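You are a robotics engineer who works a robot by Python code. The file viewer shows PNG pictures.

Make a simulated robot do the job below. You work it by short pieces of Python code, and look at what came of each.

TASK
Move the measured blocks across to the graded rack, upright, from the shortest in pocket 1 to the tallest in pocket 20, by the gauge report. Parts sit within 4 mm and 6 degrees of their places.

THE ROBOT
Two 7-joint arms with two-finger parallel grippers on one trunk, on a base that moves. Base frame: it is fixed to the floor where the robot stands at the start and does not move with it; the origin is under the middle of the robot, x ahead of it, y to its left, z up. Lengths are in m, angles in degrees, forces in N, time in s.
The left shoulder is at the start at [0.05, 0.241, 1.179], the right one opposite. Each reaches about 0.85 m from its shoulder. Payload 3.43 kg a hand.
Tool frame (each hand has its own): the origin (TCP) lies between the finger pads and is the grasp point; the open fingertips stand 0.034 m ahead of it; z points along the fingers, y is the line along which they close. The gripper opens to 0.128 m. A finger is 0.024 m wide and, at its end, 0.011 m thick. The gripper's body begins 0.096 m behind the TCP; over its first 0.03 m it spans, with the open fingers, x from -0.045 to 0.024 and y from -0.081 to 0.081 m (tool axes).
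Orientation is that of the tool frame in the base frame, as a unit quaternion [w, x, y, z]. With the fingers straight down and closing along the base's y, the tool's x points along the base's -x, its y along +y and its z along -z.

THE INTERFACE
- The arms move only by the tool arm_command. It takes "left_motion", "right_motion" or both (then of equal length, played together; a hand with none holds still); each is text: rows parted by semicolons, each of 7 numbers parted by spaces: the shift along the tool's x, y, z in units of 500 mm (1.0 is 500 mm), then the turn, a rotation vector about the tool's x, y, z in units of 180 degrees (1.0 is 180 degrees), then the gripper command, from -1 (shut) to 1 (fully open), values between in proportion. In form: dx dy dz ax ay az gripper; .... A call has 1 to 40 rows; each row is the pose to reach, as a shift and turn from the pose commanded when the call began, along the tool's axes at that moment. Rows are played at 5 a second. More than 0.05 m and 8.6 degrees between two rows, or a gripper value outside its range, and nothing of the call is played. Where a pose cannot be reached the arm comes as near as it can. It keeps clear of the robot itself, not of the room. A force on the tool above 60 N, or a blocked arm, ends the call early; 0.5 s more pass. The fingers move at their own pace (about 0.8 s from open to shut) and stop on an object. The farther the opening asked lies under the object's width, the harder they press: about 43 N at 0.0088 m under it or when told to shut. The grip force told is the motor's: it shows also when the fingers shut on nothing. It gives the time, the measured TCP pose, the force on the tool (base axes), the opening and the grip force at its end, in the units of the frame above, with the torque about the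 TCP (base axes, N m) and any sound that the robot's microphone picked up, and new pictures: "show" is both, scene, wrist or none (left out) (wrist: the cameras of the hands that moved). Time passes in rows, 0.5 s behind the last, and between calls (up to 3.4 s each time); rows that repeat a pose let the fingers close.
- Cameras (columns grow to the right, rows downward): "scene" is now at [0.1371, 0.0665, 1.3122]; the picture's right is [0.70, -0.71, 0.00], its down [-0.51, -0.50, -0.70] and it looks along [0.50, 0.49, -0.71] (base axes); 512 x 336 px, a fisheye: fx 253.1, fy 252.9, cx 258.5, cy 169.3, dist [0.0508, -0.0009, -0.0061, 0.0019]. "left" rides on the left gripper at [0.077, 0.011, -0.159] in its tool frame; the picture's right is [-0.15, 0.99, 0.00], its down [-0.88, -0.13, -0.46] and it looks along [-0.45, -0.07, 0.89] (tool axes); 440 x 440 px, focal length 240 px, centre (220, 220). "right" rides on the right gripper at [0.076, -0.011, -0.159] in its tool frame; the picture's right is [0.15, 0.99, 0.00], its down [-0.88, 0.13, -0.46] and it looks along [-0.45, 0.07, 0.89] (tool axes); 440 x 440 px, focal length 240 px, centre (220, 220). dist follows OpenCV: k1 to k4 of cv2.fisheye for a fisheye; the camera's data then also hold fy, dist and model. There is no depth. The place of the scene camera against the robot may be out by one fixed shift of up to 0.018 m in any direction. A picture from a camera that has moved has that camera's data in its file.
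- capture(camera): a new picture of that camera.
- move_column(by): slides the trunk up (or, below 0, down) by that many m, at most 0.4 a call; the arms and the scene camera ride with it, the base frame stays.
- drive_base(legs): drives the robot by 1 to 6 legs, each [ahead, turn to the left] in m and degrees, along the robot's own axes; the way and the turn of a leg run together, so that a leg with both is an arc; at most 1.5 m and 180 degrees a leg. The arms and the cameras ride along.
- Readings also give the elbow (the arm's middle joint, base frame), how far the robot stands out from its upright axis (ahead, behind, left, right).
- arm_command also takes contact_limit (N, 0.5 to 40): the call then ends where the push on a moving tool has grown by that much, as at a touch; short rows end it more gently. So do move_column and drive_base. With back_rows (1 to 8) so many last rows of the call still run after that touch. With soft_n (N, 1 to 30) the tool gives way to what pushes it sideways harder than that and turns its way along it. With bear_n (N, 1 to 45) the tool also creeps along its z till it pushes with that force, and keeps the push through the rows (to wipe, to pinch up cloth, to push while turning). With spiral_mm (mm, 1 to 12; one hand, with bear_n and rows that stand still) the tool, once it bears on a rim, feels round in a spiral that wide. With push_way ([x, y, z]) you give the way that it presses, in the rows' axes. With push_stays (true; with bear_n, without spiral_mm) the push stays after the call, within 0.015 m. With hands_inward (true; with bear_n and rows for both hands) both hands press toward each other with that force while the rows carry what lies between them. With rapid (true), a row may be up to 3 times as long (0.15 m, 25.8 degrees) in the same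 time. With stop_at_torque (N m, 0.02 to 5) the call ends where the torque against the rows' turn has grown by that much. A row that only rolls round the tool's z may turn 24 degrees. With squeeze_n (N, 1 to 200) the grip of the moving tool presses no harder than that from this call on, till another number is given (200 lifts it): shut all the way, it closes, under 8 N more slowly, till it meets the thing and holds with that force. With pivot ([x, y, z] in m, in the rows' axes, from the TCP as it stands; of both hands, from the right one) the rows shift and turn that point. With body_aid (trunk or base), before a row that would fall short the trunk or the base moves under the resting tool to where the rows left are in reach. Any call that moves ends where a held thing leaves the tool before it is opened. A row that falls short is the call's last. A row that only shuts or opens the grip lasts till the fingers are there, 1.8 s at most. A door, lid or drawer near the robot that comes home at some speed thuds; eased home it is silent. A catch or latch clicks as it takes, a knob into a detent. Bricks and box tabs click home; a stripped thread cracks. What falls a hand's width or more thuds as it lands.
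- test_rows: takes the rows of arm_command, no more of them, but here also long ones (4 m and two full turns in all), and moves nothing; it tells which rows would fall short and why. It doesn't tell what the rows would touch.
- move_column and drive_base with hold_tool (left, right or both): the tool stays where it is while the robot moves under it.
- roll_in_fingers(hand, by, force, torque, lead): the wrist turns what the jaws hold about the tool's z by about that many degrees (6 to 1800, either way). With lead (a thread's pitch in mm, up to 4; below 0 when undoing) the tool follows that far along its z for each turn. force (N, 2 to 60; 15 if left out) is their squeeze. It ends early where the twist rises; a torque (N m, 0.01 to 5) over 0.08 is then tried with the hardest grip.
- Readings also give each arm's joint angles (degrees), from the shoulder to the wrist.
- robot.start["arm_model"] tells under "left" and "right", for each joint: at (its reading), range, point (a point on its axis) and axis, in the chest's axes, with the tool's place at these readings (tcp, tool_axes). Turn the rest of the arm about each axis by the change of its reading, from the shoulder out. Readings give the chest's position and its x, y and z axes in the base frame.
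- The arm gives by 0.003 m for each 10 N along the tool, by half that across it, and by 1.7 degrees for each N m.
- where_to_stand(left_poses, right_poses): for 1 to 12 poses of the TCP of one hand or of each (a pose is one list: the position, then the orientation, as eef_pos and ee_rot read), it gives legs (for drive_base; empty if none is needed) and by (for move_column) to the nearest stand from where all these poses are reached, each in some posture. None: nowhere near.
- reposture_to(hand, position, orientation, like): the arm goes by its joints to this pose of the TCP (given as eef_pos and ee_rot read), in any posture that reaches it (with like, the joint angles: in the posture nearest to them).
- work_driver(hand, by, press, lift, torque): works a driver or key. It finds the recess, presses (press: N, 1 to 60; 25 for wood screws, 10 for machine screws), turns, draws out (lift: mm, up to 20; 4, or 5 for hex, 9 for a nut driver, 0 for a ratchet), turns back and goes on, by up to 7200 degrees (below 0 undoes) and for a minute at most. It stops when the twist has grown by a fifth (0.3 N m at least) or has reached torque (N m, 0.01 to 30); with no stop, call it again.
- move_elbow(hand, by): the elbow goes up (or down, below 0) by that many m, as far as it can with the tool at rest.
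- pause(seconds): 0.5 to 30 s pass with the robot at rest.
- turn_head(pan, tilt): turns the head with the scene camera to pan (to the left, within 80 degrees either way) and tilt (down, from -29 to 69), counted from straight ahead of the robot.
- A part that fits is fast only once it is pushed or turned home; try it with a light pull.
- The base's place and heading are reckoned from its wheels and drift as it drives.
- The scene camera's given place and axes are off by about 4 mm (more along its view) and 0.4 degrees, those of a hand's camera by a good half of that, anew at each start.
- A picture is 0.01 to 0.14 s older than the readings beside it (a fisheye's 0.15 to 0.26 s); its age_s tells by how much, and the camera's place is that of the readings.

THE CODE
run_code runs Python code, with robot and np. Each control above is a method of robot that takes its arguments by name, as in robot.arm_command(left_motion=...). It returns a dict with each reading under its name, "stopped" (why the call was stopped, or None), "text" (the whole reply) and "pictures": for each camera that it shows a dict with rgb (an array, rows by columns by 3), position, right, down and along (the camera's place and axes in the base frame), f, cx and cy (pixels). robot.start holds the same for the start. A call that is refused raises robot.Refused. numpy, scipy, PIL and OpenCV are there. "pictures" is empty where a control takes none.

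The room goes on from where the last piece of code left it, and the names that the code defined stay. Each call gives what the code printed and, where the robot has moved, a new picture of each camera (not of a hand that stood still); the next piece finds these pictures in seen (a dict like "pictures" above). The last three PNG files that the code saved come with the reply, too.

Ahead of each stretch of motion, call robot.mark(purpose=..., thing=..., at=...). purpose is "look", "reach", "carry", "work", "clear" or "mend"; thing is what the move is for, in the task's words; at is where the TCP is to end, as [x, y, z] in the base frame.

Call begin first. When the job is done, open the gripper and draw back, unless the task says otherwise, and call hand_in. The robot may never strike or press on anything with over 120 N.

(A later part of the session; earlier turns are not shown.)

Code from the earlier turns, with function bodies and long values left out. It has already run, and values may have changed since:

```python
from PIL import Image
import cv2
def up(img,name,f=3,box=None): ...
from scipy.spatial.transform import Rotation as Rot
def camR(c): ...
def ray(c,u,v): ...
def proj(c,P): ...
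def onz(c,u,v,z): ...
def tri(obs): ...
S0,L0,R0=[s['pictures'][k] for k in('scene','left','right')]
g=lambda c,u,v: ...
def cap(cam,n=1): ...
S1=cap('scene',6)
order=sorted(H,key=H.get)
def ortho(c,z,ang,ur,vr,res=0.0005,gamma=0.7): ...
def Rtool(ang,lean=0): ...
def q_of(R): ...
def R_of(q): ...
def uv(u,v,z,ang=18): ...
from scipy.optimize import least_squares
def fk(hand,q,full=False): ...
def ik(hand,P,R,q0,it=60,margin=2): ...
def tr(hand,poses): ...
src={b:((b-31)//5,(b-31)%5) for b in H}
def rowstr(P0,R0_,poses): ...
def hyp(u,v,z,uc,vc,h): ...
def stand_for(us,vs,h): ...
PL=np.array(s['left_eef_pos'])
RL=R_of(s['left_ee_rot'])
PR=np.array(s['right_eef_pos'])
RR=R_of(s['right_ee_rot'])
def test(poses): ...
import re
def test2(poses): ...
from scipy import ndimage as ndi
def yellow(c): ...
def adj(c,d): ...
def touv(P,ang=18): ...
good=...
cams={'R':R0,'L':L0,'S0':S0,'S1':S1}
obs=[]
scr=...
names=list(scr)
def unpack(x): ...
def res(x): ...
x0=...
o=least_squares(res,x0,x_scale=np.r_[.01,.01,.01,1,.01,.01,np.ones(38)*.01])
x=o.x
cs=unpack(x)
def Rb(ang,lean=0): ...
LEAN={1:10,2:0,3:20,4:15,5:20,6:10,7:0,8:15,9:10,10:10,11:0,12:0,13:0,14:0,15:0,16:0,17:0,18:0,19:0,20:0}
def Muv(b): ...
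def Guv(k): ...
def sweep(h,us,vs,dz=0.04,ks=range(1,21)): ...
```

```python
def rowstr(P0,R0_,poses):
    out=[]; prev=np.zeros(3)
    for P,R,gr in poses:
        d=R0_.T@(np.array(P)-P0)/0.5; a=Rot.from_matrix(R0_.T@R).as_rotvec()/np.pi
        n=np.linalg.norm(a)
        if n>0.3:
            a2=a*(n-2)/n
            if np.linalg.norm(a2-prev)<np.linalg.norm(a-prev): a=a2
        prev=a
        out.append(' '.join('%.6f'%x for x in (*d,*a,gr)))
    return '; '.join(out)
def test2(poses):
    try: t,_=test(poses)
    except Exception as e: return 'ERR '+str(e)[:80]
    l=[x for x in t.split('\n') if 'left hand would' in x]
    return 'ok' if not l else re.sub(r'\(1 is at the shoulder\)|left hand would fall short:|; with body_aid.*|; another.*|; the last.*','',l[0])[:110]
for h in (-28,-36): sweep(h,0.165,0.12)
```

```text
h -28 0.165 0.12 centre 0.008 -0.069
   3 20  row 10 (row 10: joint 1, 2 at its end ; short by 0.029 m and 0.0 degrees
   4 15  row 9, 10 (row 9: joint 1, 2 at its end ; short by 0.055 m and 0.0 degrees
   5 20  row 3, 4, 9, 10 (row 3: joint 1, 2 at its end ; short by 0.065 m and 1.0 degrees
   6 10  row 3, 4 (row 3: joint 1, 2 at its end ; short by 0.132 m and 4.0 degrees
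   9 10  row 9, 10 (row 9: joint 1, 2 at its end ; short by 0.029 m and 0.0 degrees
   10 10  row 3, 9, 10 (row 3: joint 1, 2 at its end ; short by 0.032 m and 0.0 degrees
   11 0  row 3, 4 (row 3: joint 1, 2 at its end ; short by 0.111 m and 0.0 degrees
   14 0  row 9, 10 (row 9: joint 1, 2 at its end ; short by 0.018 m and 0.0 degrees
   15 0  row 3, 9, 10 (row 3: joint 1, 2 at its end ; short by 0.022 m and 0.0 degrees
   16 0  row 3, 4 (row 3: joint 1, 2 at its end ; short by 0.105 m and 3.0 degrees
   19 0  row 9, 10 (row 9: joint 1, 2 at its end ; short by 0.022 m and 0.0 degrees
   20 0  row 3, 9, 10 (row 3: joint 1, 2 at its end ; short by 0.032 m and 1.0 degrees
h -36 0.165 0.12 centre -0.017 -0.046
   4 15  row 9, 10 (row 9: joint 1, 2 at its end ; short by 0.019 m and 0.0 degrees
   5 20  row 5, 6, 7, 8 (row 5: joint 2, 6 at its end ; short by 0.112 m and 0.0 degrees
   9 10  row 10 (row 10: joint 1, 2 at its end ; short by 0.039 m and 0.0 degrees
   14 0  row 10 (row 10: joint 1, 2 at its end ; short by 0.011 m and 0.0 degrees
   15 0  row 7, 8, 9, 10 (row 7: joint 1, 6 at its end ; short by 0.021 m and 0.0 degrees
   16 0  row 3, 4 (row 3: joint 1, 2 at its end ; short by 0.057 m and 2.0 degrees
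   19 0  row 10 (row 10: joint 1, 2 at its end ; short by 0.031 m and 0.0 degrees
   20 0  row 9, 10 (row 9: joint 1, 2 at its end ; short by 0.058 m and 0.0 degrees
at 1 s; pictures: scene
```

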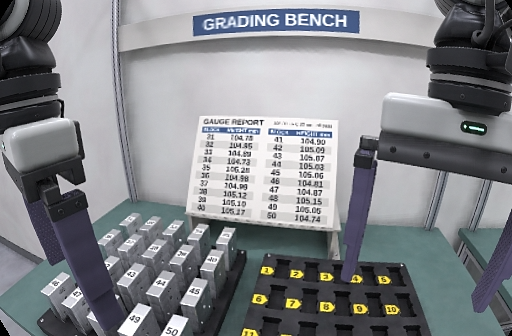

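```python
Mi=np.diag([1.,-1,1])
def test2(poses):
    poses=[(Mi@P,Mi@R@Mi,gr) for P,R,gr in poses]
    try:
        r=robot.test_rows(right_motion=rowstr(PR,RR,poses)); t=r['text']
    except Exception as e: return 'ERR '+str(e)[:80]
    l=[x for x in t.split('\n') if 'right hand would' in x]
    return 'ok' if not l else re.sub(r'\(1 is at the shoulder\)|right hand would fall short:|; with body_aid.*|; another.*|; the last.*','',l[0])[:110]
for h in (-20,-28,-36,-44): sweep(h,0.165,0.12)
```

```text
h -20 0.165 0.12 centre 0.036 -0.089
h -28 0.165 0.12 centre 0.008 -0.069
   1 10  row 1, 2 (row 1: joint 1, 6 at its end ; short by 0.102 m and 19.0 degrees
   2 0  row 1, 2 (row 1: joint 1, 6 at its end ; short by 0.102 m and 19.0 degrees
   3 20  row 1, 2 (row 1: joint 1, 6 at its end ; short by 0.102 m and 19.0 degrees
   4 15  row 1, 2, 6 (row 1: joint 1, 6 at its end ; short by 0.102 m and 19.0 degrees
   5 20  row 1, 2, 5, 6, 7 (row 1: joint 1, 6 at its end ; short by 0.102 m and 19.0 degrees
   6 10  row 1, 2 (row 1: joint 1, 6 at its end ; short by 0.102 m and 19.0 degrees
   7 0  row 1, 2 (row 1: joint 1, 6 at its end ; short by 0.102 m and 19.0 degrees
   8 15  row 1, 2 (row 1: joint 1, 6 at its end ; short by 0.102 m and 19.0 degrees
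   9 10  row 1, 2 (row 1: joint 1, 6 at its end ; short by 0.102 m and 19.0 degrees
   10 10  row 1, 2 (row 1: joint 1, 6 at its end ; short by 0.102 m and 19.0 degrees
   11 0  row 1, 2 (row 1: joint 1, 6 at its end ; short by 0.102 m and 19.0 degrees
   12 0  row 1, 2 (row 1: joint 1, 6 at its end ; short by 0.102 m and 19.0 degrees
   13 0  row 1, 2 (row 1: joint 1, 6 at its end ; short by 0.102 m and 19.0 degrees
   14 0  row 1, 2 (row 1: joint 1, 6 at its end ; short by 0.102 m and 19.0 degrees
   15 0  row 1, 2 (row 1: joint 1, 6 at its end ; short by 0.102 m and 19.0 degrees
   16 0  row 1, 2 (row 1: joint 1, 6 at its end ; short by 0.102 m and 19.0 degrees
   17 0  row 1, 2 (row 1: joint 1, 6 at its end ; short by 0.102 m and 19.0 degrees
   18 0  row 1, 2 (row 1: joint 1, 6 at its end ; short by 0.102 m and 19.0 degrees
   19 0  row 1, 2 (row 1: joint 1, 6 at its end ; short by 0.102 m and 19.0 degrees
   20 0  row 1, 2 (row 1: joint 1, 6 at its end ; short by 0.102 m and 19.0 degrees
h -36 0.165 0.12 centre -0.017 -0.046
   1 10  row 1, 2 (row 1: joint 1, 6 at its end ; short by 0.165 m and 29.0 degrees
   2 0  row 1, 2 (row 1: joint 1, 6 at its end ; short by 0.165 m and 29.0 degrees
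   3 20  row 1, 2 (row 1: joint 1, 6 at its end ; short by 0.165 m and 29.0 degrees
   4 15  row 1, 2, 5, 6, 7 (row 1: joint 1, 6 at its end ; short by 0.165 m and 29.0 degrees
   5 20  row 1, 2, 5, 6, 7, 8 (row 1: joint 1, 6 at its end ; short by 0.165 m and 29.0 degrees
   6 10  row 1, 2 (row 1: joint 1, 6 at its end ; short by 0.165 m and 29.0 degrees
   7 0  row 1, 2 (row 1: joint 1, 6 at its end ; short by 0.165 m and 29.0 degrees
   8 15  row 1, 2 (row 1: joint 1, 6 at its end ; short by 0.165 m and 29.0 degrees
   9 10  row 1, 2 (row 1: joint 1, 6 at its end ; short by 0.165 m and 29.0 degrees
   10 10  row 1, 2 (row 1: joint 1, 6 at its end ; short by 0.165 m and 29.0 degrees
   11 0  row 1, 2 (row 1: joint 1, 6 at its end ; short by 0.165 m and 29.0 degrees
   12 0  row 1, 2 (row 1: joint 1, 6 at its end ; short by 0.165 m and 29.0 degrees
   13 0  row 1, 2 (row 1: joint 1, 6 at its end ; short by 0.165 m and 29.0 degrees
   14 0  row 1, 2 (row 1: joint 1, 6 at its end ; short by 0.165 m and 29.0 degrees
   15 0  row 1, 2 (row 1: joint 1, 6 at its end ; short by 0.165 m and 29.0 degrees
   16 0  row 1, 2 (row 1: joint 1, 6 at its end ; short by 0.165 m and 29.0 degrees
   17 0  row 1, 2 (row 1: joint 1, 6 at its end ; short by 0.165 m and 29.0 degrees
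   18 0  row 1, 2 (row 1: joint 1, 6 at its end ; short by 0.165 m and 29.0 degrees
   19 0  row 1, 2 (row 1: joint 1, 6 at its end ; short by 0.165 m and 29.0 degrees
   20 0  row 1, 2 (row 1: joint 1, 6 at its end ; short by 0.165 m and 29.0 degrees
h -44 0.165 0.12 centre -0.038 -0.019
   1 10  row 1, 2, 3 (row 1: joint 1, 6 at its end ; short by 0.217 m and 36.0 degrees
   2 0  row 1, 2, 3 (row 1: joint 1, 6 at its end ; short by 0.217 m and 36.0 degrees
   3 20  row 1, 2, 3 (row 1: joint 1, 6 at its end ; short by 0.217 m and 36.0 degrees
   4 15  row 1, 2, 3, 5, 6, 7, 8 (row 1: joint 1, 6 at its end ; short by 0.217 m and 36.0 degrees
   5 20  row 1, 2, 3, 5, 6, 7, 8 (row 1: joint 1, 6 at its end ; short by 0.217 m and 36.0 degrees
   6 10  row 1, 2, 3 (row 1: joint 1, 6 at its end ; short by 0.217 m and 36.0 degrees
   7 0  row 1, 2, 3 (row 1: joint 1, 6 at its end ; short by 0.217 m and 36.0 degrees
   8 15  row 1, 2, 3 (row 1: joint 1, 6 at its end ; short by 0.217 m and 36.0 degrees
   9 10  row 1, 2, 3 (row 1: joint 1, 6 at its end ; short by 0.217 m and 36.0 degrees
   10 10  row 1, 2, 3 (row 1: joint 1, 6 at its end ; short by 0.217 m and 36.0 degrees
   11 0  row 1, 2, 3 (row 1: joint 1, 6 at its end ; short by 0.217 m and 36.0 degrees
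   12 0  row 1, 2, 3 (row 1: joint 1, 6 at its end ; short by 0.217 m and 36.0 degrees
   13 0  row 1, 2, 3 (row 1: joint 1, 6 at its end ; short by 0.217 m and 36.0 degrees
   14 0  row 1, 2, 3 (row 1: joint 1, 6 at its end ; short by 0.217 m and 36.0 degrees
   15 0  row 1, 2, 3 (row 1: joint 1, 6 at its end ; short by 0.217 m and 36.0 degrees
   16 0  row 1, 2, 3 (row 1: joint 1, 6 at its end ; short by 0.217 m and 36.0 degrees
   17 0  row 1, 2, 3 (row 1: joint 1, 6 at its end ; short by 0.217 m and 36.0 degrees
   18 0  row 1, 2, 3, 5, 6, 7 (row 1: joint 1, 6 at its end ; short by 0.217 m and 36.0 degrees
   19 0  row 1, 2, 3 (row 1: joint 1, 6 at its end ; short by 0.217 m and 36.0 degrees
   20 0  row 1, 2, 3 (row 1: joint 1, 6 at its end ; short by 0.217 m and 36.0 degrees
at 1 s; pictures: scene
```

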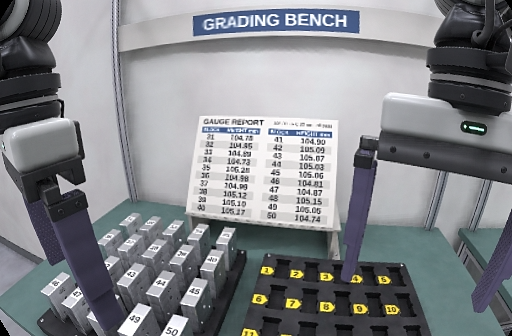

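```python
def sweep(h,us,vs,dz=0.04,ks=range(1,21)):
  uc,vc=stand_for(us,vs,h); bad=[]
  for k in ks:
    lean=LEAN[k]
    b=order[k-1]; R=Rb(-h,lean)
    f=lambda p,z,R=R:(hyp(*p,z-dz,uc,vc,h),R,1)
    pre=[f((0.5,0.0),1.07,Rtool(100)),f((0.55,0.1),1.03,Rb(-h,10))]
    if k>1: pre+=[f(Guv(k-1),1.03,Rb(-h,LEAN[k-1]))]
    poses=pre+[f((0.5,0.12),1.03),f(Muv(b),1.03),f(Muv(b),0.95),f(Muv(b),1.07),f((0.48,0.12),1.07),f(Guv(k),1.07),f(Guv(k),0.95)]
    t=test2(poses)
    if t!='ok': bad.append((k,t[:90]))
  print('h',h,us,vs,dz,'centre',round(uc,3),round(vc,3),bad)
for h,us,vs,dz in ((-18,0.16,0.12,.04),(-14,0.16,0.12,.04),(-18,0.145,0.12,.04),(-18,0.175,0.12,.04),(-18,0.16,0.14,.04),(-18,0.16,0.10,.04),(-18,0.16,0.12,0.0)): sweep(h,us,vs,dz)
```

```text
h -18 0.16 0.12 0.04 centre 0.038 -0.094 []
h -14 0.16 0.12 0.04 centre 0.053 -0.102 []
h -18 0.145 0.12 0.04 centre 0.023 -0.094 []
h -18 0.175 0.12 0.04 centre 0.053 -0.094 [(2, ' row 6, 7 (row 6: joint 4 at its end ; short by 0.08 m and 0.0 degrees'), (16, ' row 10 (row 10: joint 4 at its end ; short by 0.08 m and 0.0 degrees')]
h -18 0.16 0.14 0.04 centre 0.038 -0.074 []
h -18 0.16 0.1 0.04 centre 0.038 -0.114 []
h -18 0.16 0.12 0.0 centre 0.038 -0.094 []
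at 1 s; pictures: scene
```

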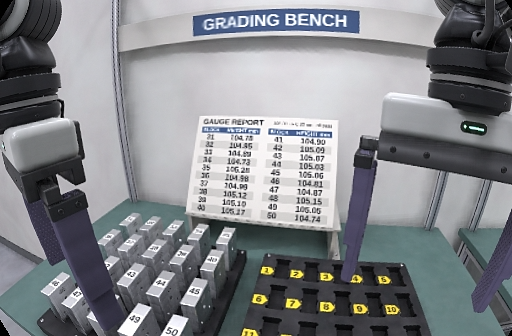

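```python
from scipy.spatial.transform import Slerp
def sm(t): return t*t*(3-2*t)
def line(P0,R0_,P1,R1,g0,g1,n):
    sl=Slerp([0,1],Rot.from_matrix([R0_,R1]))
    return [(P0+(P1-P0)*sm(t),sl(sm(t)).as_matrix(),g0+(g1-g0)*t) for t in np.arange(1,n+1)/n]
def brief(r,h='left'):
    print('t',r['t'],'stop',r['stopped'],'pos',r[h+'_eef_pos'],'F',r[h+'_contact_force'],'T',r[h+'_torque'],'w',r[h+'_gripper_width'],r[h+'_finger_force'],'q',r[h+'_joint angles'],'chest',r['chest position'])
Pp=np.array([0.30,-0.35,1.17])
rows=line(PR,RR,Pp,RR,1,1,12)
print(robot.test_rows(right_motion=rowstr(PR,RR,rows))['text'])
robot.mark(purpose='clear',thing='right hand out of the way of the graded rack',at=list(Pp))
r=robot.arm_command(right_motion=rowstr(PR,RR,rows)); brief(r,'right')
robot.mark(purpose='reach',thing='measured blocks',at=[0.267,0.228,1.183])
r=robot.drive_base(legs=[[0,-53.8],[0.099,0],[0,53.8]]); print(r['text'])
S2=r['pictures']['scene']
up(S2['rgb'],'a.png',3)
```

```text
every row is in reach
t 4.2 stop None pos [0.2993, -0.3512, 1.1698] F [0.6, -0.1, -0.6] T [-0.02, -0.02, -0.03] w 0.128 0.1 q [153.0, 73.4, -113.6, 116.0, -56.8, 115.3, -133.4] chest [0.0009, 0.0001, 1.1764]
t: 10.5
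left_eef_pos: [0.2668, 0.23, 1.1835]
left_ee_rot: [-0.001, 0.002, 1.0, 0.0]
left_contact_force: [0.6, -0.1, 0.6]
left_torque: [0.03, 0.03, -0.03]
left_gripper_width: 0.1278
left_finger_force: 0.1
left_joint angles: [26.6, 122.3, 19.2, 129.5, -35.5, 102.4, -136.4]
left_elbow: [0.0515, 0.4211, 1.3383]
right_eef_pos: [0.3568, -0.4298, 1.1695]
right_ee_rot: [0.0, 0.002, 1.0, 0.001]
right_contact_force: [-0.4, 0.3, -0.2]
right_torque: [0.01, -0.01, 0.0]
right_gripper_width: 0.128
right_finger_force: 0.0
right_joint angles: [152.7, 73.3, -113.1, 116.1, -56.8, 115.3, -133.2]
right_elbow: [0.1624, -0.6117, 1.268]
trunk travel left (down, up): [-0.348, 0.053]
robot x, y, heading: [0.0598, -0.0784, -0.3]
stands out: [0.349, 0.28, 0.574, 0.599]
chest position: [0.0578, -0.0786, 1.177]
chest axes: [[1.0, -0.0036, 0.0], [0.0036, 1.0, 0.0], [0.0, 0.0, 1.0]]
head pan, tilt: [30.0, 19.9]
at 11 s; pictures: scene, right, left, a.png
```

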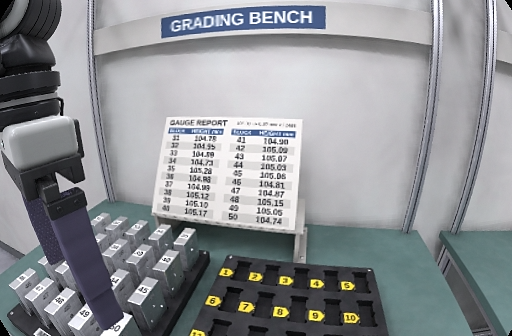

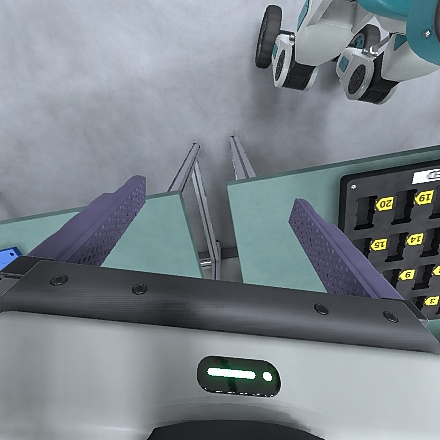

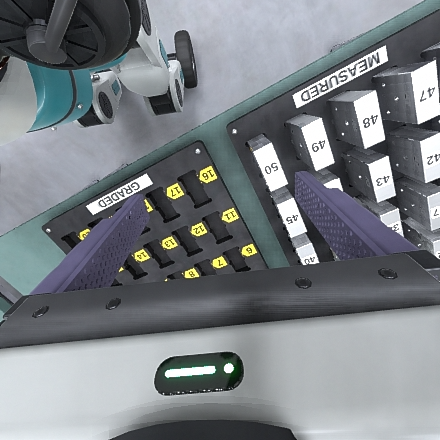

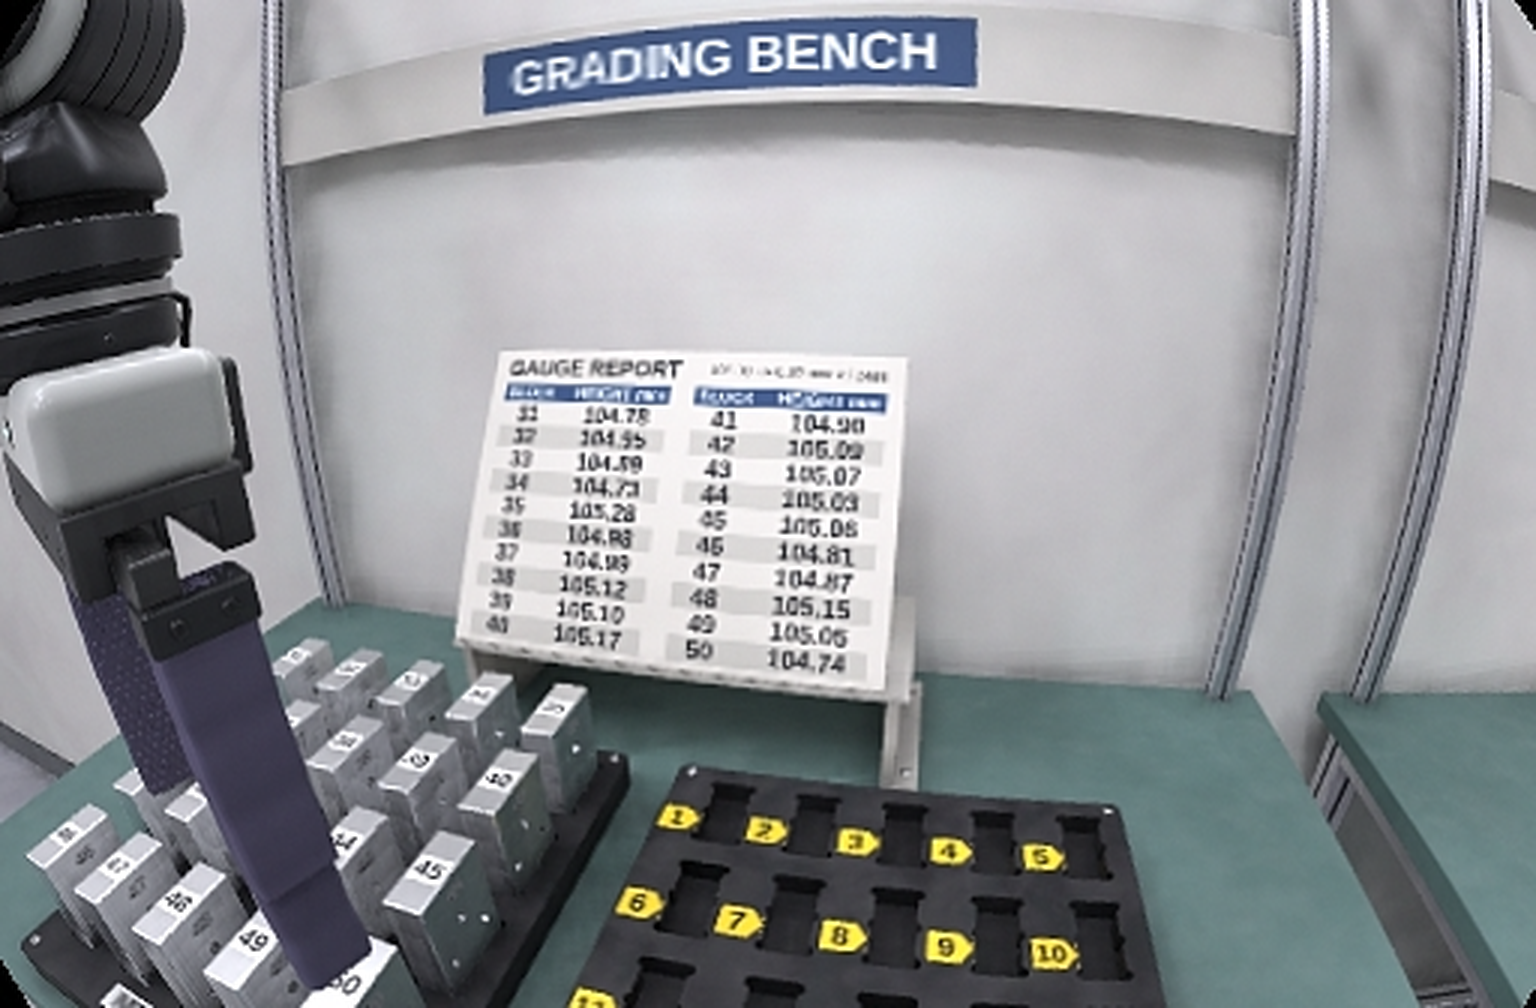

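```python
L2=cap('left',4); R2=cap('right',4); S2=cap('scene',4)
robot.mark(purpose='look',thing='racks and gauge report',at=r['left_eef_pos'])
r=robot.turn_head(pan=26,tilt=44); st=r
S3=cap('scene',4)
up(S3['rgb'],'a.png',3)
# rectify report from 4 views
def plane_img(c,corners,W=1000,Hh=720):
    src_=np.array([[0,0],[W,0],[W,Hh],[0,Hh]],np.float32)
    Rm=camR(c); n=np.array([(Rm.T@ray(c,*p)) for p in corners]); n=(n[:,:2]/n[:,2:]).astype(np.float32)
    Hm=cv2.getPerspectiveTransform(src_,n)
    xx,yy=np.meshgrid(np.arange(W),np.arange(Hh)); q=np.stack([xx,yy,np.ones_like(xx)],-1).reshape(-1,3)@Hm.T
    q=q/q[:,2:]; px=proj(c,c['position']+q@Rm.T).reshape(Hh,W,2).astype(np.float32)
    return cv2.remap(c['rgb'],px[...,0],px[...,1],cv2.INTER_LANCZOS4)
print(r['text'])
```

```text
t: 11.8
left_eef_pos: [0.2668, 0.23, 1.1835]
left_ee_rot: [-0.001, 0.001, 1.0, 0.0]
left_contact_force: [0.6, -0.5, -0.7]
left_torque: [-0.05, -0.01, -0.01]
left_gripper_width: 0.1278
left_finger_force: 0.0
left_joint angles: [26.7, 122.3, 19.1, 129.5, -35.5, 102.4, -136.4]
left_elbow: [0.0515, 0.4211, 1.3383]
right_eef_pos: [0.3569, -0.4298, 1.1694]
right_ee_rot: [0.0, 0.002, 1.0, 0.001]
right_contact_force: [0.2, -0.7, -0.5]
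right_torque: [0.0, -0.02, 0.0]
right_gripper_width: 0.128
right_finger_force: 0.1
right_joint angles: [152.7, 73.3, -113.1, 116.1, -56.8, 115.3, -133.2]
right_elbow: [0.1624, -0.6117, 1.268]
trunk travel left (down, up): [-0.348, 0.053]
robot x, y, heading: [0.0598, -0.0784, -0.3]
stands out: [0.349, 0.28, 0.574, 0.599]
chest position: [0.0578, -0.0786, 1.177]
chest axes: [[1.0, -0.0034, 0.0], [0.0034, 1.0, 0.0], [0.0, 0.0, 1.0]]
head pan, tilt: [26.1, 44.0]
at 12 s; pictures: scene, a.png
```

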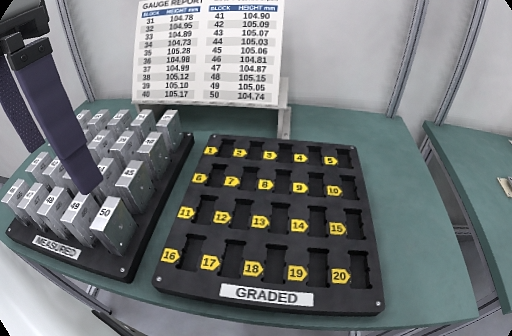

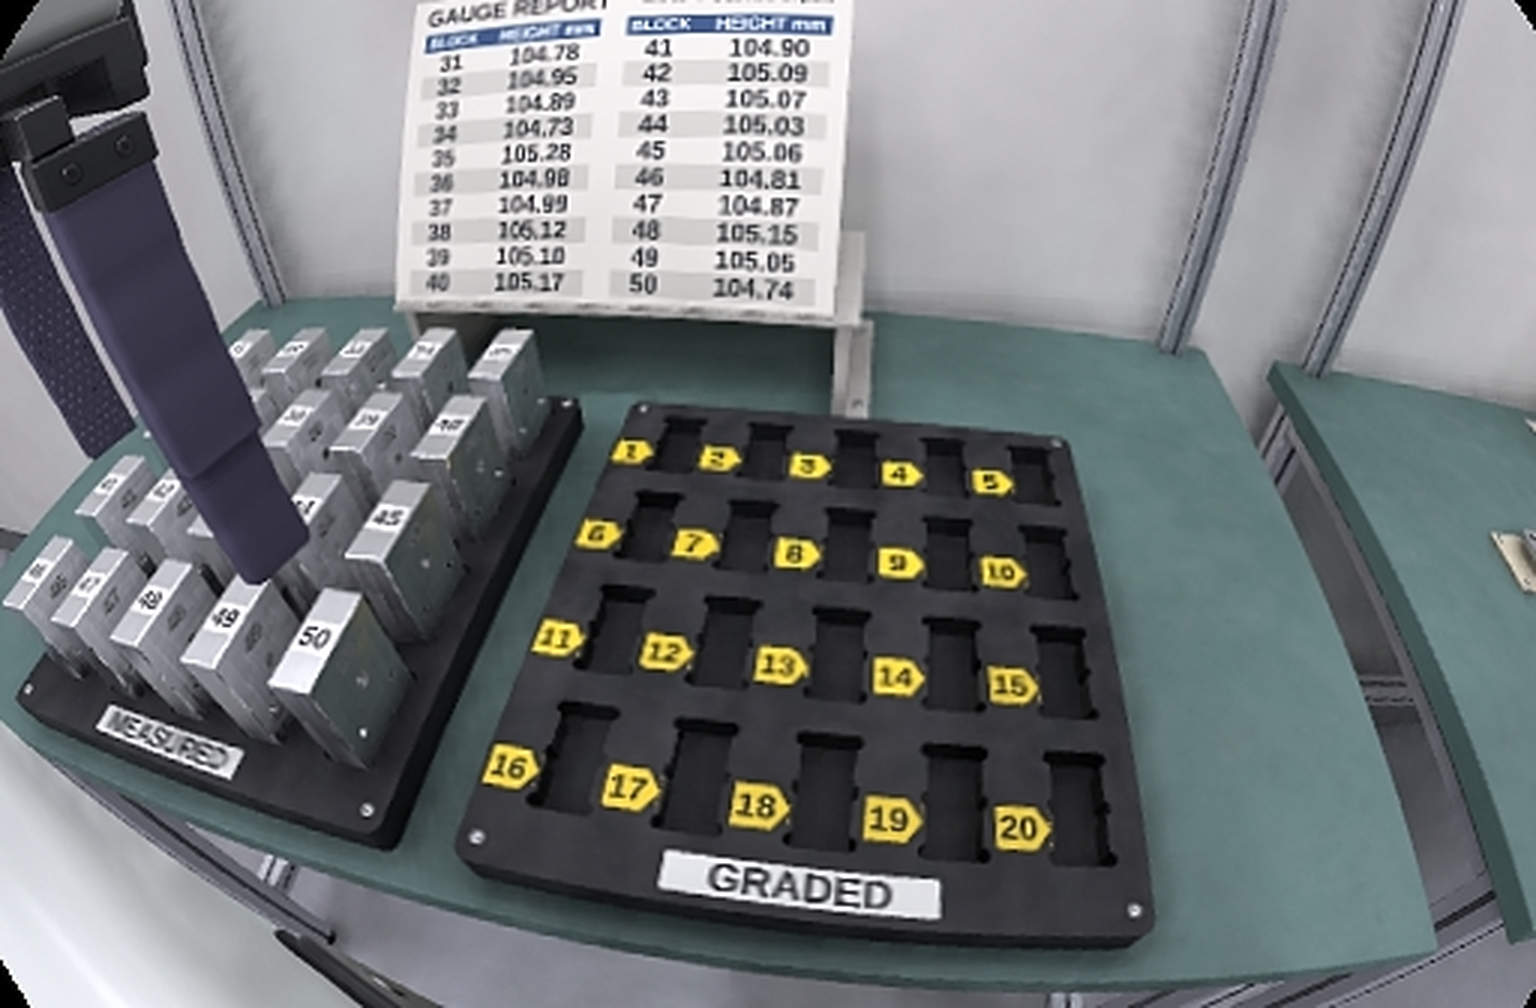

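```python
f3=lambda pts:[((a+.5)/3-.5,(b+.5)/3-.5) for a,b in pts]
views=[(S3,f3([(419,-5),(856,-28),(833,316),(397,304)])),(S0,f3([(826,-55),(1275,27),(1200,352),(762,235)])),(S1,f3([(598,348),(1016,361),(997,681),(558,635)])),(S2,f3([(500,351),(908,358),(884,689),(457,638)]))]
ims=[plane_img(c,k).mean(2).astype(np.float32) for c,k in views]
ref=ims[2]; al=[]
mask=np.zeros(ref.shape,np.uint8); mask[130:-10,20:-20]=255
for im in ims:
    w=np.eye(3,dtype=np.float32)
    for sg in (15,7,3):
        _,w=cv2.findTransformECC(cv2.GaussianBlur(ref,(0,0),sg),cv2.GaussianBlur(im,(0,0),sg),w,cv2.MOTION_HOMOGRAPHY,(3,100,1e-6),mask,1)
    al.append(cv2.warpPerspective(im,w,(1000,720),flags=cv2.INTER_CUBIC|cv2.WARP_INVERSE_MAP)); print(_)
m=(1.5*al[0]+1.5*al[1]+al[2]+al[3])/5
m=m+1.0*(m-cv2.GaussianBlur(m,(0,0),5))
Image.fromarray(np.clip(m,0,255).astype(np.uint8)).resize((1400,1008),Image.LANCZOS).save('a.png')
up(S3['rgb'],'b.png',9,(128,0,290,108))
```

```text
0.9406467464580391
0.938750001737908
0.9999999951783276
0.9242752931931519
at 12 s; pictures: a.png, b.png
```

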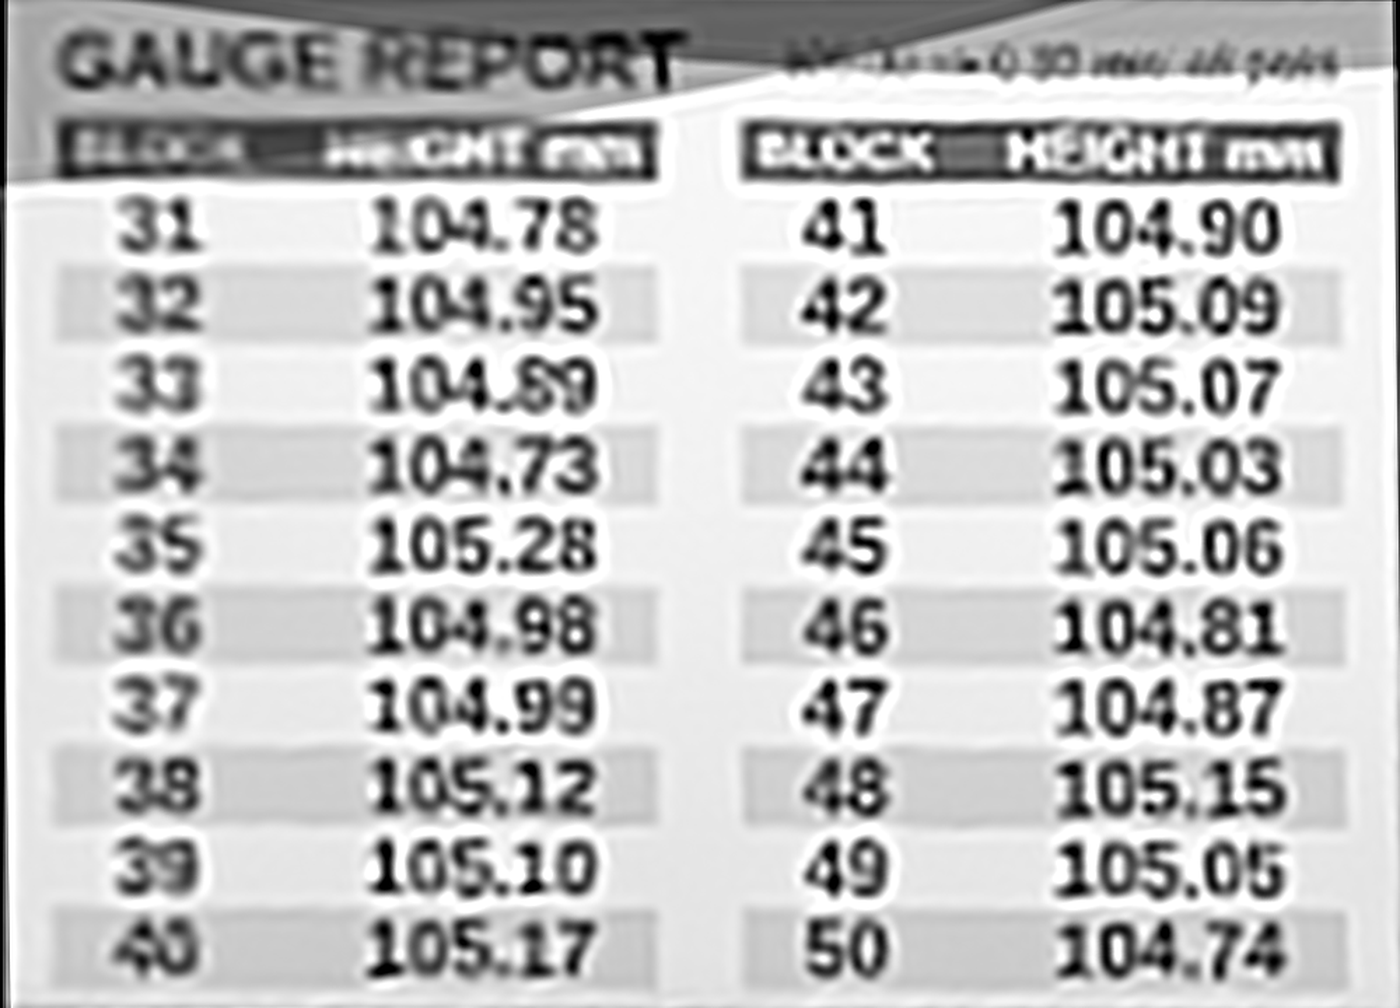

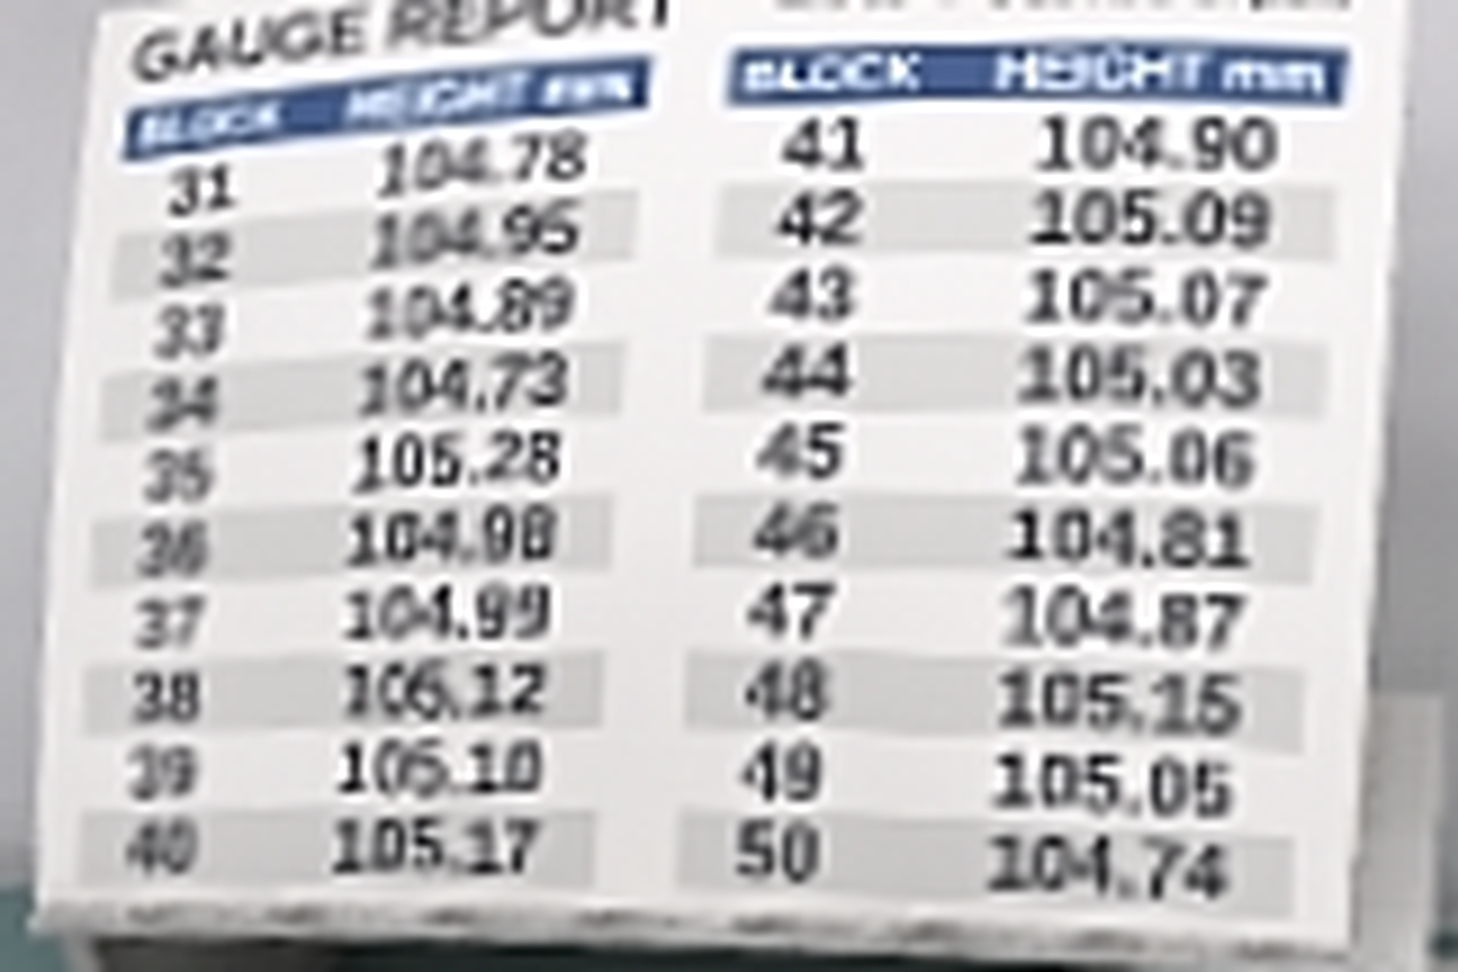

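```python
ANG=18.2
def chest(r): return np.array(r['chest position']),np.array(r['chest axes']).T
C,CR=chest(st)
Pv=uv(0.56,0.17,1.12,ANG); Rv=Rb(ANG,10)
q0=np.array(st['left_joint angles'])
for j1 in (95,105,115):
    q,e=ik('left',CR.T@(Pv-C),CR.T@Rv,[j1,60,90,85,-80,90,-10]); 
    q2,e2=ik('left',CR.T@(Pv-C),CR.T@Rv,[j1,60,-90,85,80,90,-10]); 
    print(q,e,'elbow',fk('left',q,True)[2][3]+C,'|',q2,e2,fk('left',q2,True)[2][3]+C)
qv,e=ik('left',CR.T@(Pv-C),CR.T@Rv,[110,60,90,85,-80,90,-10])
for t in np.linspace(0,1,11):
    P,R,pts,_=fk('left',q0+(qv-q0)*t,True); print(round(t,1),touv(CR@P+C),R[:,2],touv(CR@pts[3]+C))
```

```text
[149.43   -16.9427 128.2324 103.7268  42.6303  64.2927 -41.3817] 2.347630923552727e-05 elbow [0.2716 0.0872 1.4299] | [ 138.9548   72.8436 -115.1739  103.7438  -79.0141  101.3435   47.1988] 1.3013603166814184e-05 [0.1856 0.4534 1.2535]
[154.4647 -12.62   134.8425 103.7244  34.7962  60.0935 -35.4666] 9.694872259432929e-07 elbow [0.2523 0.1087 1.4466] | [ 141.88     72.3986 -118.7658  103.7428  -78.29    100.3528   46.9955] 1.1666153511134443e-05 [0.1835 0.4527 1.258 ]
[158.8127  -7.9068 140.8246 103.7328  26.3651  56.7446 -28.8272] 7.15284058020834e-05 elbow [0.2338 0.1324 1.4592] | [ 143.8266   72.0558 -121.1794  103.7425  -77.7826   99.661    46.8464] 1.2500613703209515e-05 [0.1821 0.4522 1.2612]
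0.0 [0.3248 0.1358 1.1827] [ 0.0005  0.0006 -1.    ] [0.1772 0.3852 1.3384]
0.1 [0.2958 0.0875 1.2574] [ 0.3438 -0.3364 -0.8767] [0.1892 0.414  1.2733]
0.2 [0.2204 0.0804 1.3279] [ 0.4877 -0.6565 -0.5755] [0.2239 0.4209 1.2158]
0.3 [0.1182 0.1193 1.356 ] [ 0.381  -0.892  -0.2433] [0.2755 0.4065 1.1776]
0.4 [0.0278 0.1927 1.3198] [ 0.0772 -0.9966 -0.0305] [0.3337 0.3736 1.1666]
0.5 [-0.0094  0.277   1.2262] [-0.2901 -0.9567 -0.0256] [0.3862 0.3265 1.1857]
0.6 [0.032  0.3444 1.1093] [-0.5669 -0.7937 -0.2207] [0.4205 0.2701 1.2312]
0.7 [0.1479 0.3725 1.0157] [-0.6453 -0.5559 -0.524 ] [0.4271 0.2095 1.2942]
0.8 [0.3055 0.35   0.9833] [-0.5028 -0.3029 -0.8096] [0.4017 0.1489 1.3616]
0.9 [0.4568 0.2792 1.0241] [-0.1987 -0.0882 -0.9761] [0.3461 0.0915 1.4189]
1.0 [0.5594 0.172  1.12  ] [ 0.1648  0.0548 -0.9848] [0.2686 0.0386 1.4535]
at 12 s; pictures: none, as the robot has not moved
```

```python
def ik_j1(P,R,j1,q0):
    f=lambda y:np.r_[fk('left',np.r_[j1,y])[0]-P,0.3*Rot.from_matrix(R@fk('left',np.r_[j1,y])[1].T).as_rotvec()]
    o=least_squares(f,q0[1:]); return np.r_[j1,o.x],o.cost
for j1 in (100,110,120,130):
    q,e=ik_j1(CR.T@(Pv-C),CR.T@Rv,j1,np.array([0,73,-90,104,-79,101,47.])); print(q,e)
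qv,e=ik_j1(CR.T@(Pv-C),CR.T@Rv,120,np.array([0,73,-90,104,-79,101,47.]))
for t in np.linspace(0,1,11):
    P,R,pts,_=fk('left',q0+(qv-q0)*t,True); print(round(t,1),touv(CR@P+C),R[:,2],touv(CR@pts[3]+C))
```

```text
[100.      73.2345 -68.6314 103.7443 -87.3125 112.7805  48.6314] 7.052504008402897e-13
[110.      74.0121 -80.6143 103.7434 -85.1189 109.7756  48.4174] 5.130781028317672e-18
[120.      74.1782 -92.4736 103.7425 -83.0833 106.9633  48.1104] 7.318159850709673e-20
[ 130.       73.7684 -104.3642  103.7413  -81.0261  104.117    47.6971] 1.0251628834915355e-14
0.0 [0.3248 0.1358 1.1827] [ 0.0005  0.0006 -1.    ] [0.1772 0.3852 1.3384]
0.1 [0.3479 0.1546 1.1821] [ 0.0658 -0.0812 -0.9945] [0.1729 0.4026 1.3064]
0.2 [0.3706 0.1709 1.1761] [ 0.1173 -0.1518 -0.9814] [0.1762 0.4149 1.2745]
0.3 [0.3935 0.1825 1.1658] [ 0.1528 -0.2085 -0.966 ] [0.1867 0.4221 1.2451]
0.4 [0.417  0.1883 1.1529] [ 0.1724 -0.2483 -0.9532] [0.2033 0.4244 1.2203]
0.5 [0.4411 0.1883 1.1395] [ 0.1784 -0.2675 -0.9469] [0.2245 0.4223 1.2018]
0.6 [0.4654 0.1839 1.1273] [ 0.1749 -0.2623 -0.949 ] [0.2485 0.4163 1.1909]
0.7 [0.4895 0.1773 1.1179] [ 0.1671 -0.229  -0.959 ] [0.2732 0.4073 1.1882]
0.8 [0.5133 0.1711 1.1126] [ 0.1605 -0.165  -0.9731] [0.2964 0.3962 1.194 ]
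0.9 [0.5367 0.1685 1.1129] [ 0.1593 -0.0698 -0.9848] [0.3162 0.3837 1.2077]
1.0 [0.5594 0.172  1.12  ] [ 0.1648  0.0548 -0.9848] [0.3307 0.3708 1.2282]
at 12 s; pictures: none, as the robot has not moved
```

```python
robot.mark(purpose='reach',thing='block 34',at=list(Pv))
r=robot.reposture_to(hand='left',position=[float(a) for a in Pv],orientation=[float(a) for a in q_of(Rv)],like=[float(a) for a in qv]); st=r
brief(r); print(r['left_ee_rot'],q_of(Rv),Pv)
L3=cap('left',4); print({k:v for k,v in L3.items() if k!='rgb'})
up(np.clip((L3['rgb']/255.)**0.7*255,0,255),'a.png',3)
```

```text
t 15.8 stop None pos [0.4788, 0.3359, 1.1199] F [0.4, -0.3, 0.6] T [-0.01, 0.02, 0.0] w 0.1278 0.0 q [114.9, 74.3, -86.6, 103.9, -84.0, 108.2, 48.2] chest [0.0584, -0.0788, 1.1787]
[-0.013, 0.984, 0.157, 0.084] [np.float64(-0.013784383823098587), np.float64(0.9836563991078454), np.float64(0.15755622805935424), np.float64(0.0860587837266683)] [0.4789 0.3364 1.12  ]
{'position': array([0.5275, 0.3415, 1.2906]), 'right': array([ 0.1713, -0.985 , -0.0238]), 'down': array([-0.9391, -0.1704,  0.2985]), 'along': array([-0.2981, -0.0288, -0.9542]), 'f': 240.5, 'cx': 220.0, 'cy': 220.0, 'age_s': 0.036, 'std': np.float64(5.543926187882193)}
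at 16 s; pictures: scene, left, a.png
```

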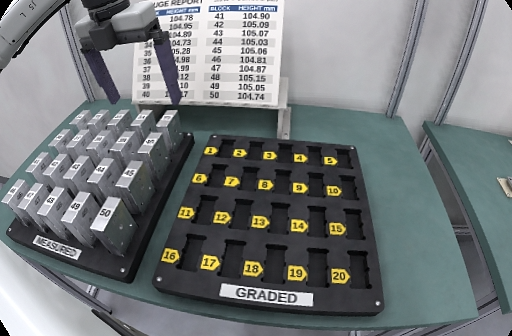

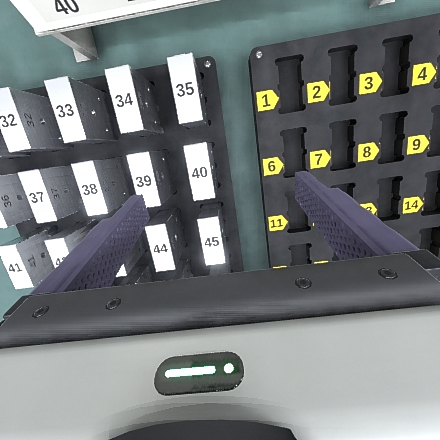

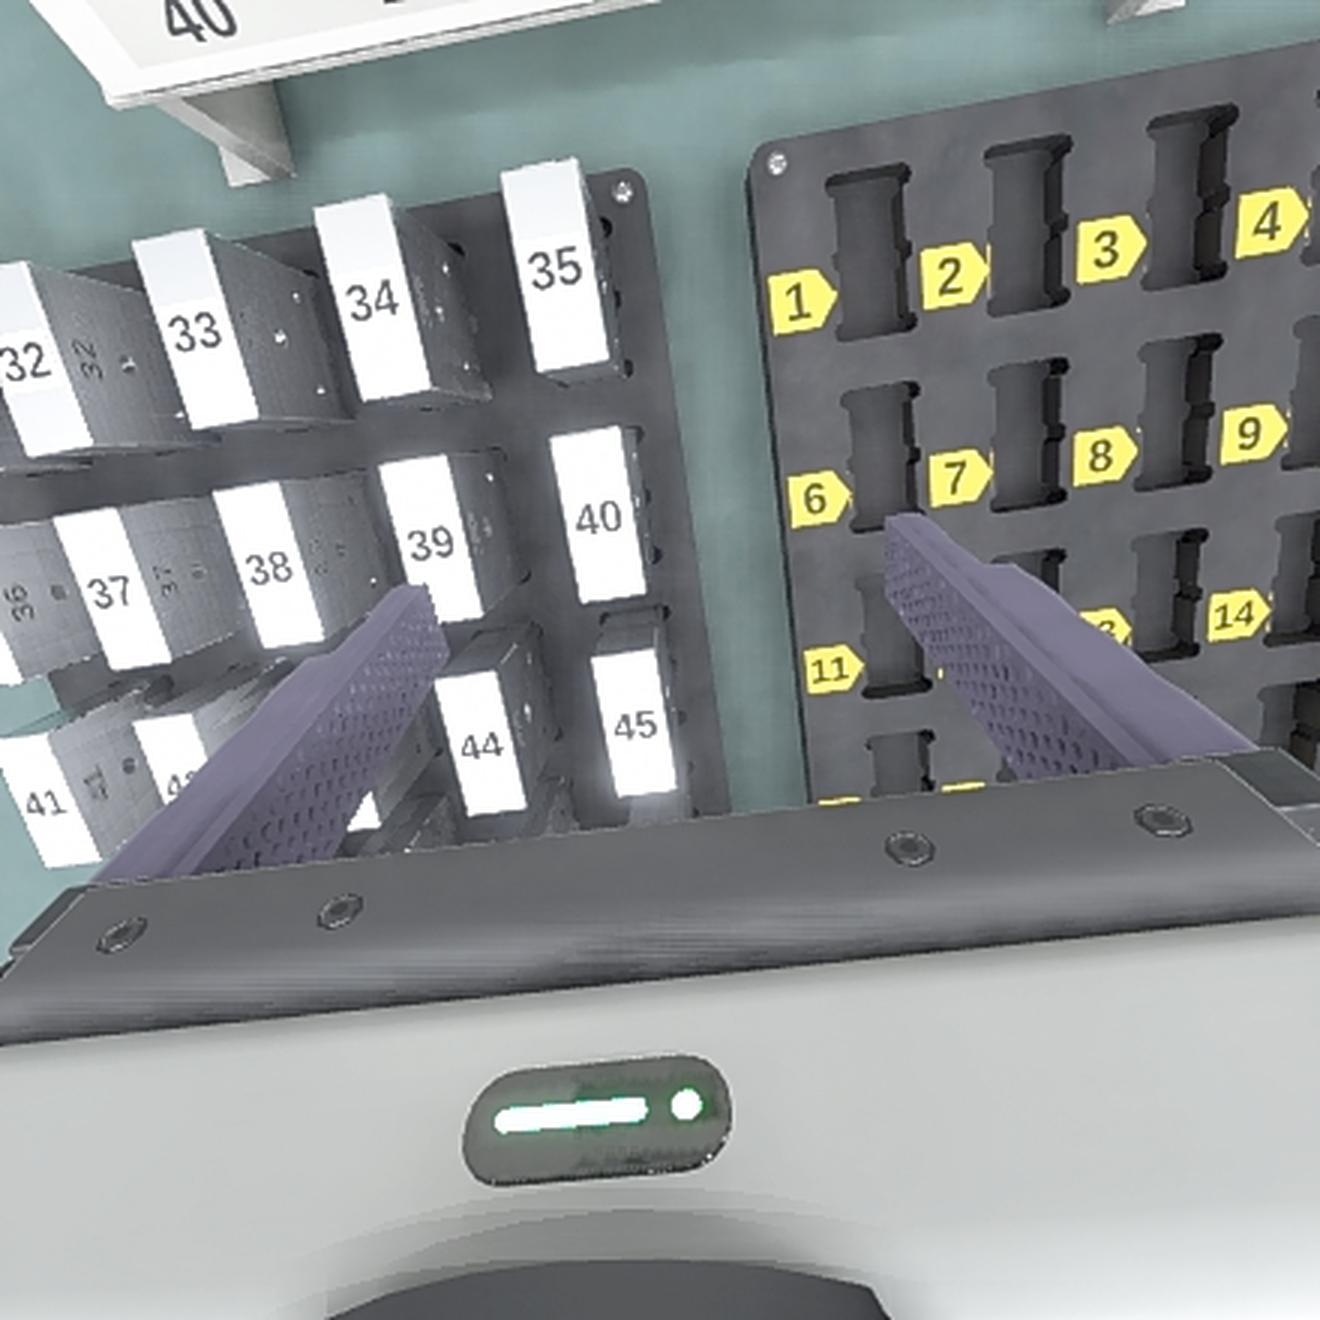

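```python
L3=cap('left',8)
def grid_img(c,z,ur,vr,res,gamma=0.6,ang=None,step=0.01):
    im=ortho(c,z,ANG if ang is None else ang,ur,vr,res,gamma).copy()
    for u in np.arange(np.ceil(ur[0]/step)*step,ur[1],step):
        y=int(round((ur[1]-u)/res)); cv2.line(im,(0,y),(12,y),(255,0,0),1); cv2.putText(im,'%d'%round(u*1000),(14,y+4),0,0.4,(255,0,0),1)
    for v in np.arange(np.ceil(vr[0]/step)*step,vr[1],step):
        x=int(round((vr[1]-v)/res)); cv2.line(im,(x,0),(x,12),(255,0,0),1); cv2.putText(im,'%d'%round(v*1000),(x-12,24),0,0.4,(255,0,0),1)
    return im
Image.fromarray(grid_img(L3,0.888,(0.53,0.74),(-0.06,0.22),0.0002,0.5)).save('a.png')
Image.fromarray(grid_img(L3,0.973,(0.53,0.74),(0.16,0.44),0.0002,1.5)).save('b.png')
```

```text
at 16 s; pictures: a.png, b.png
```

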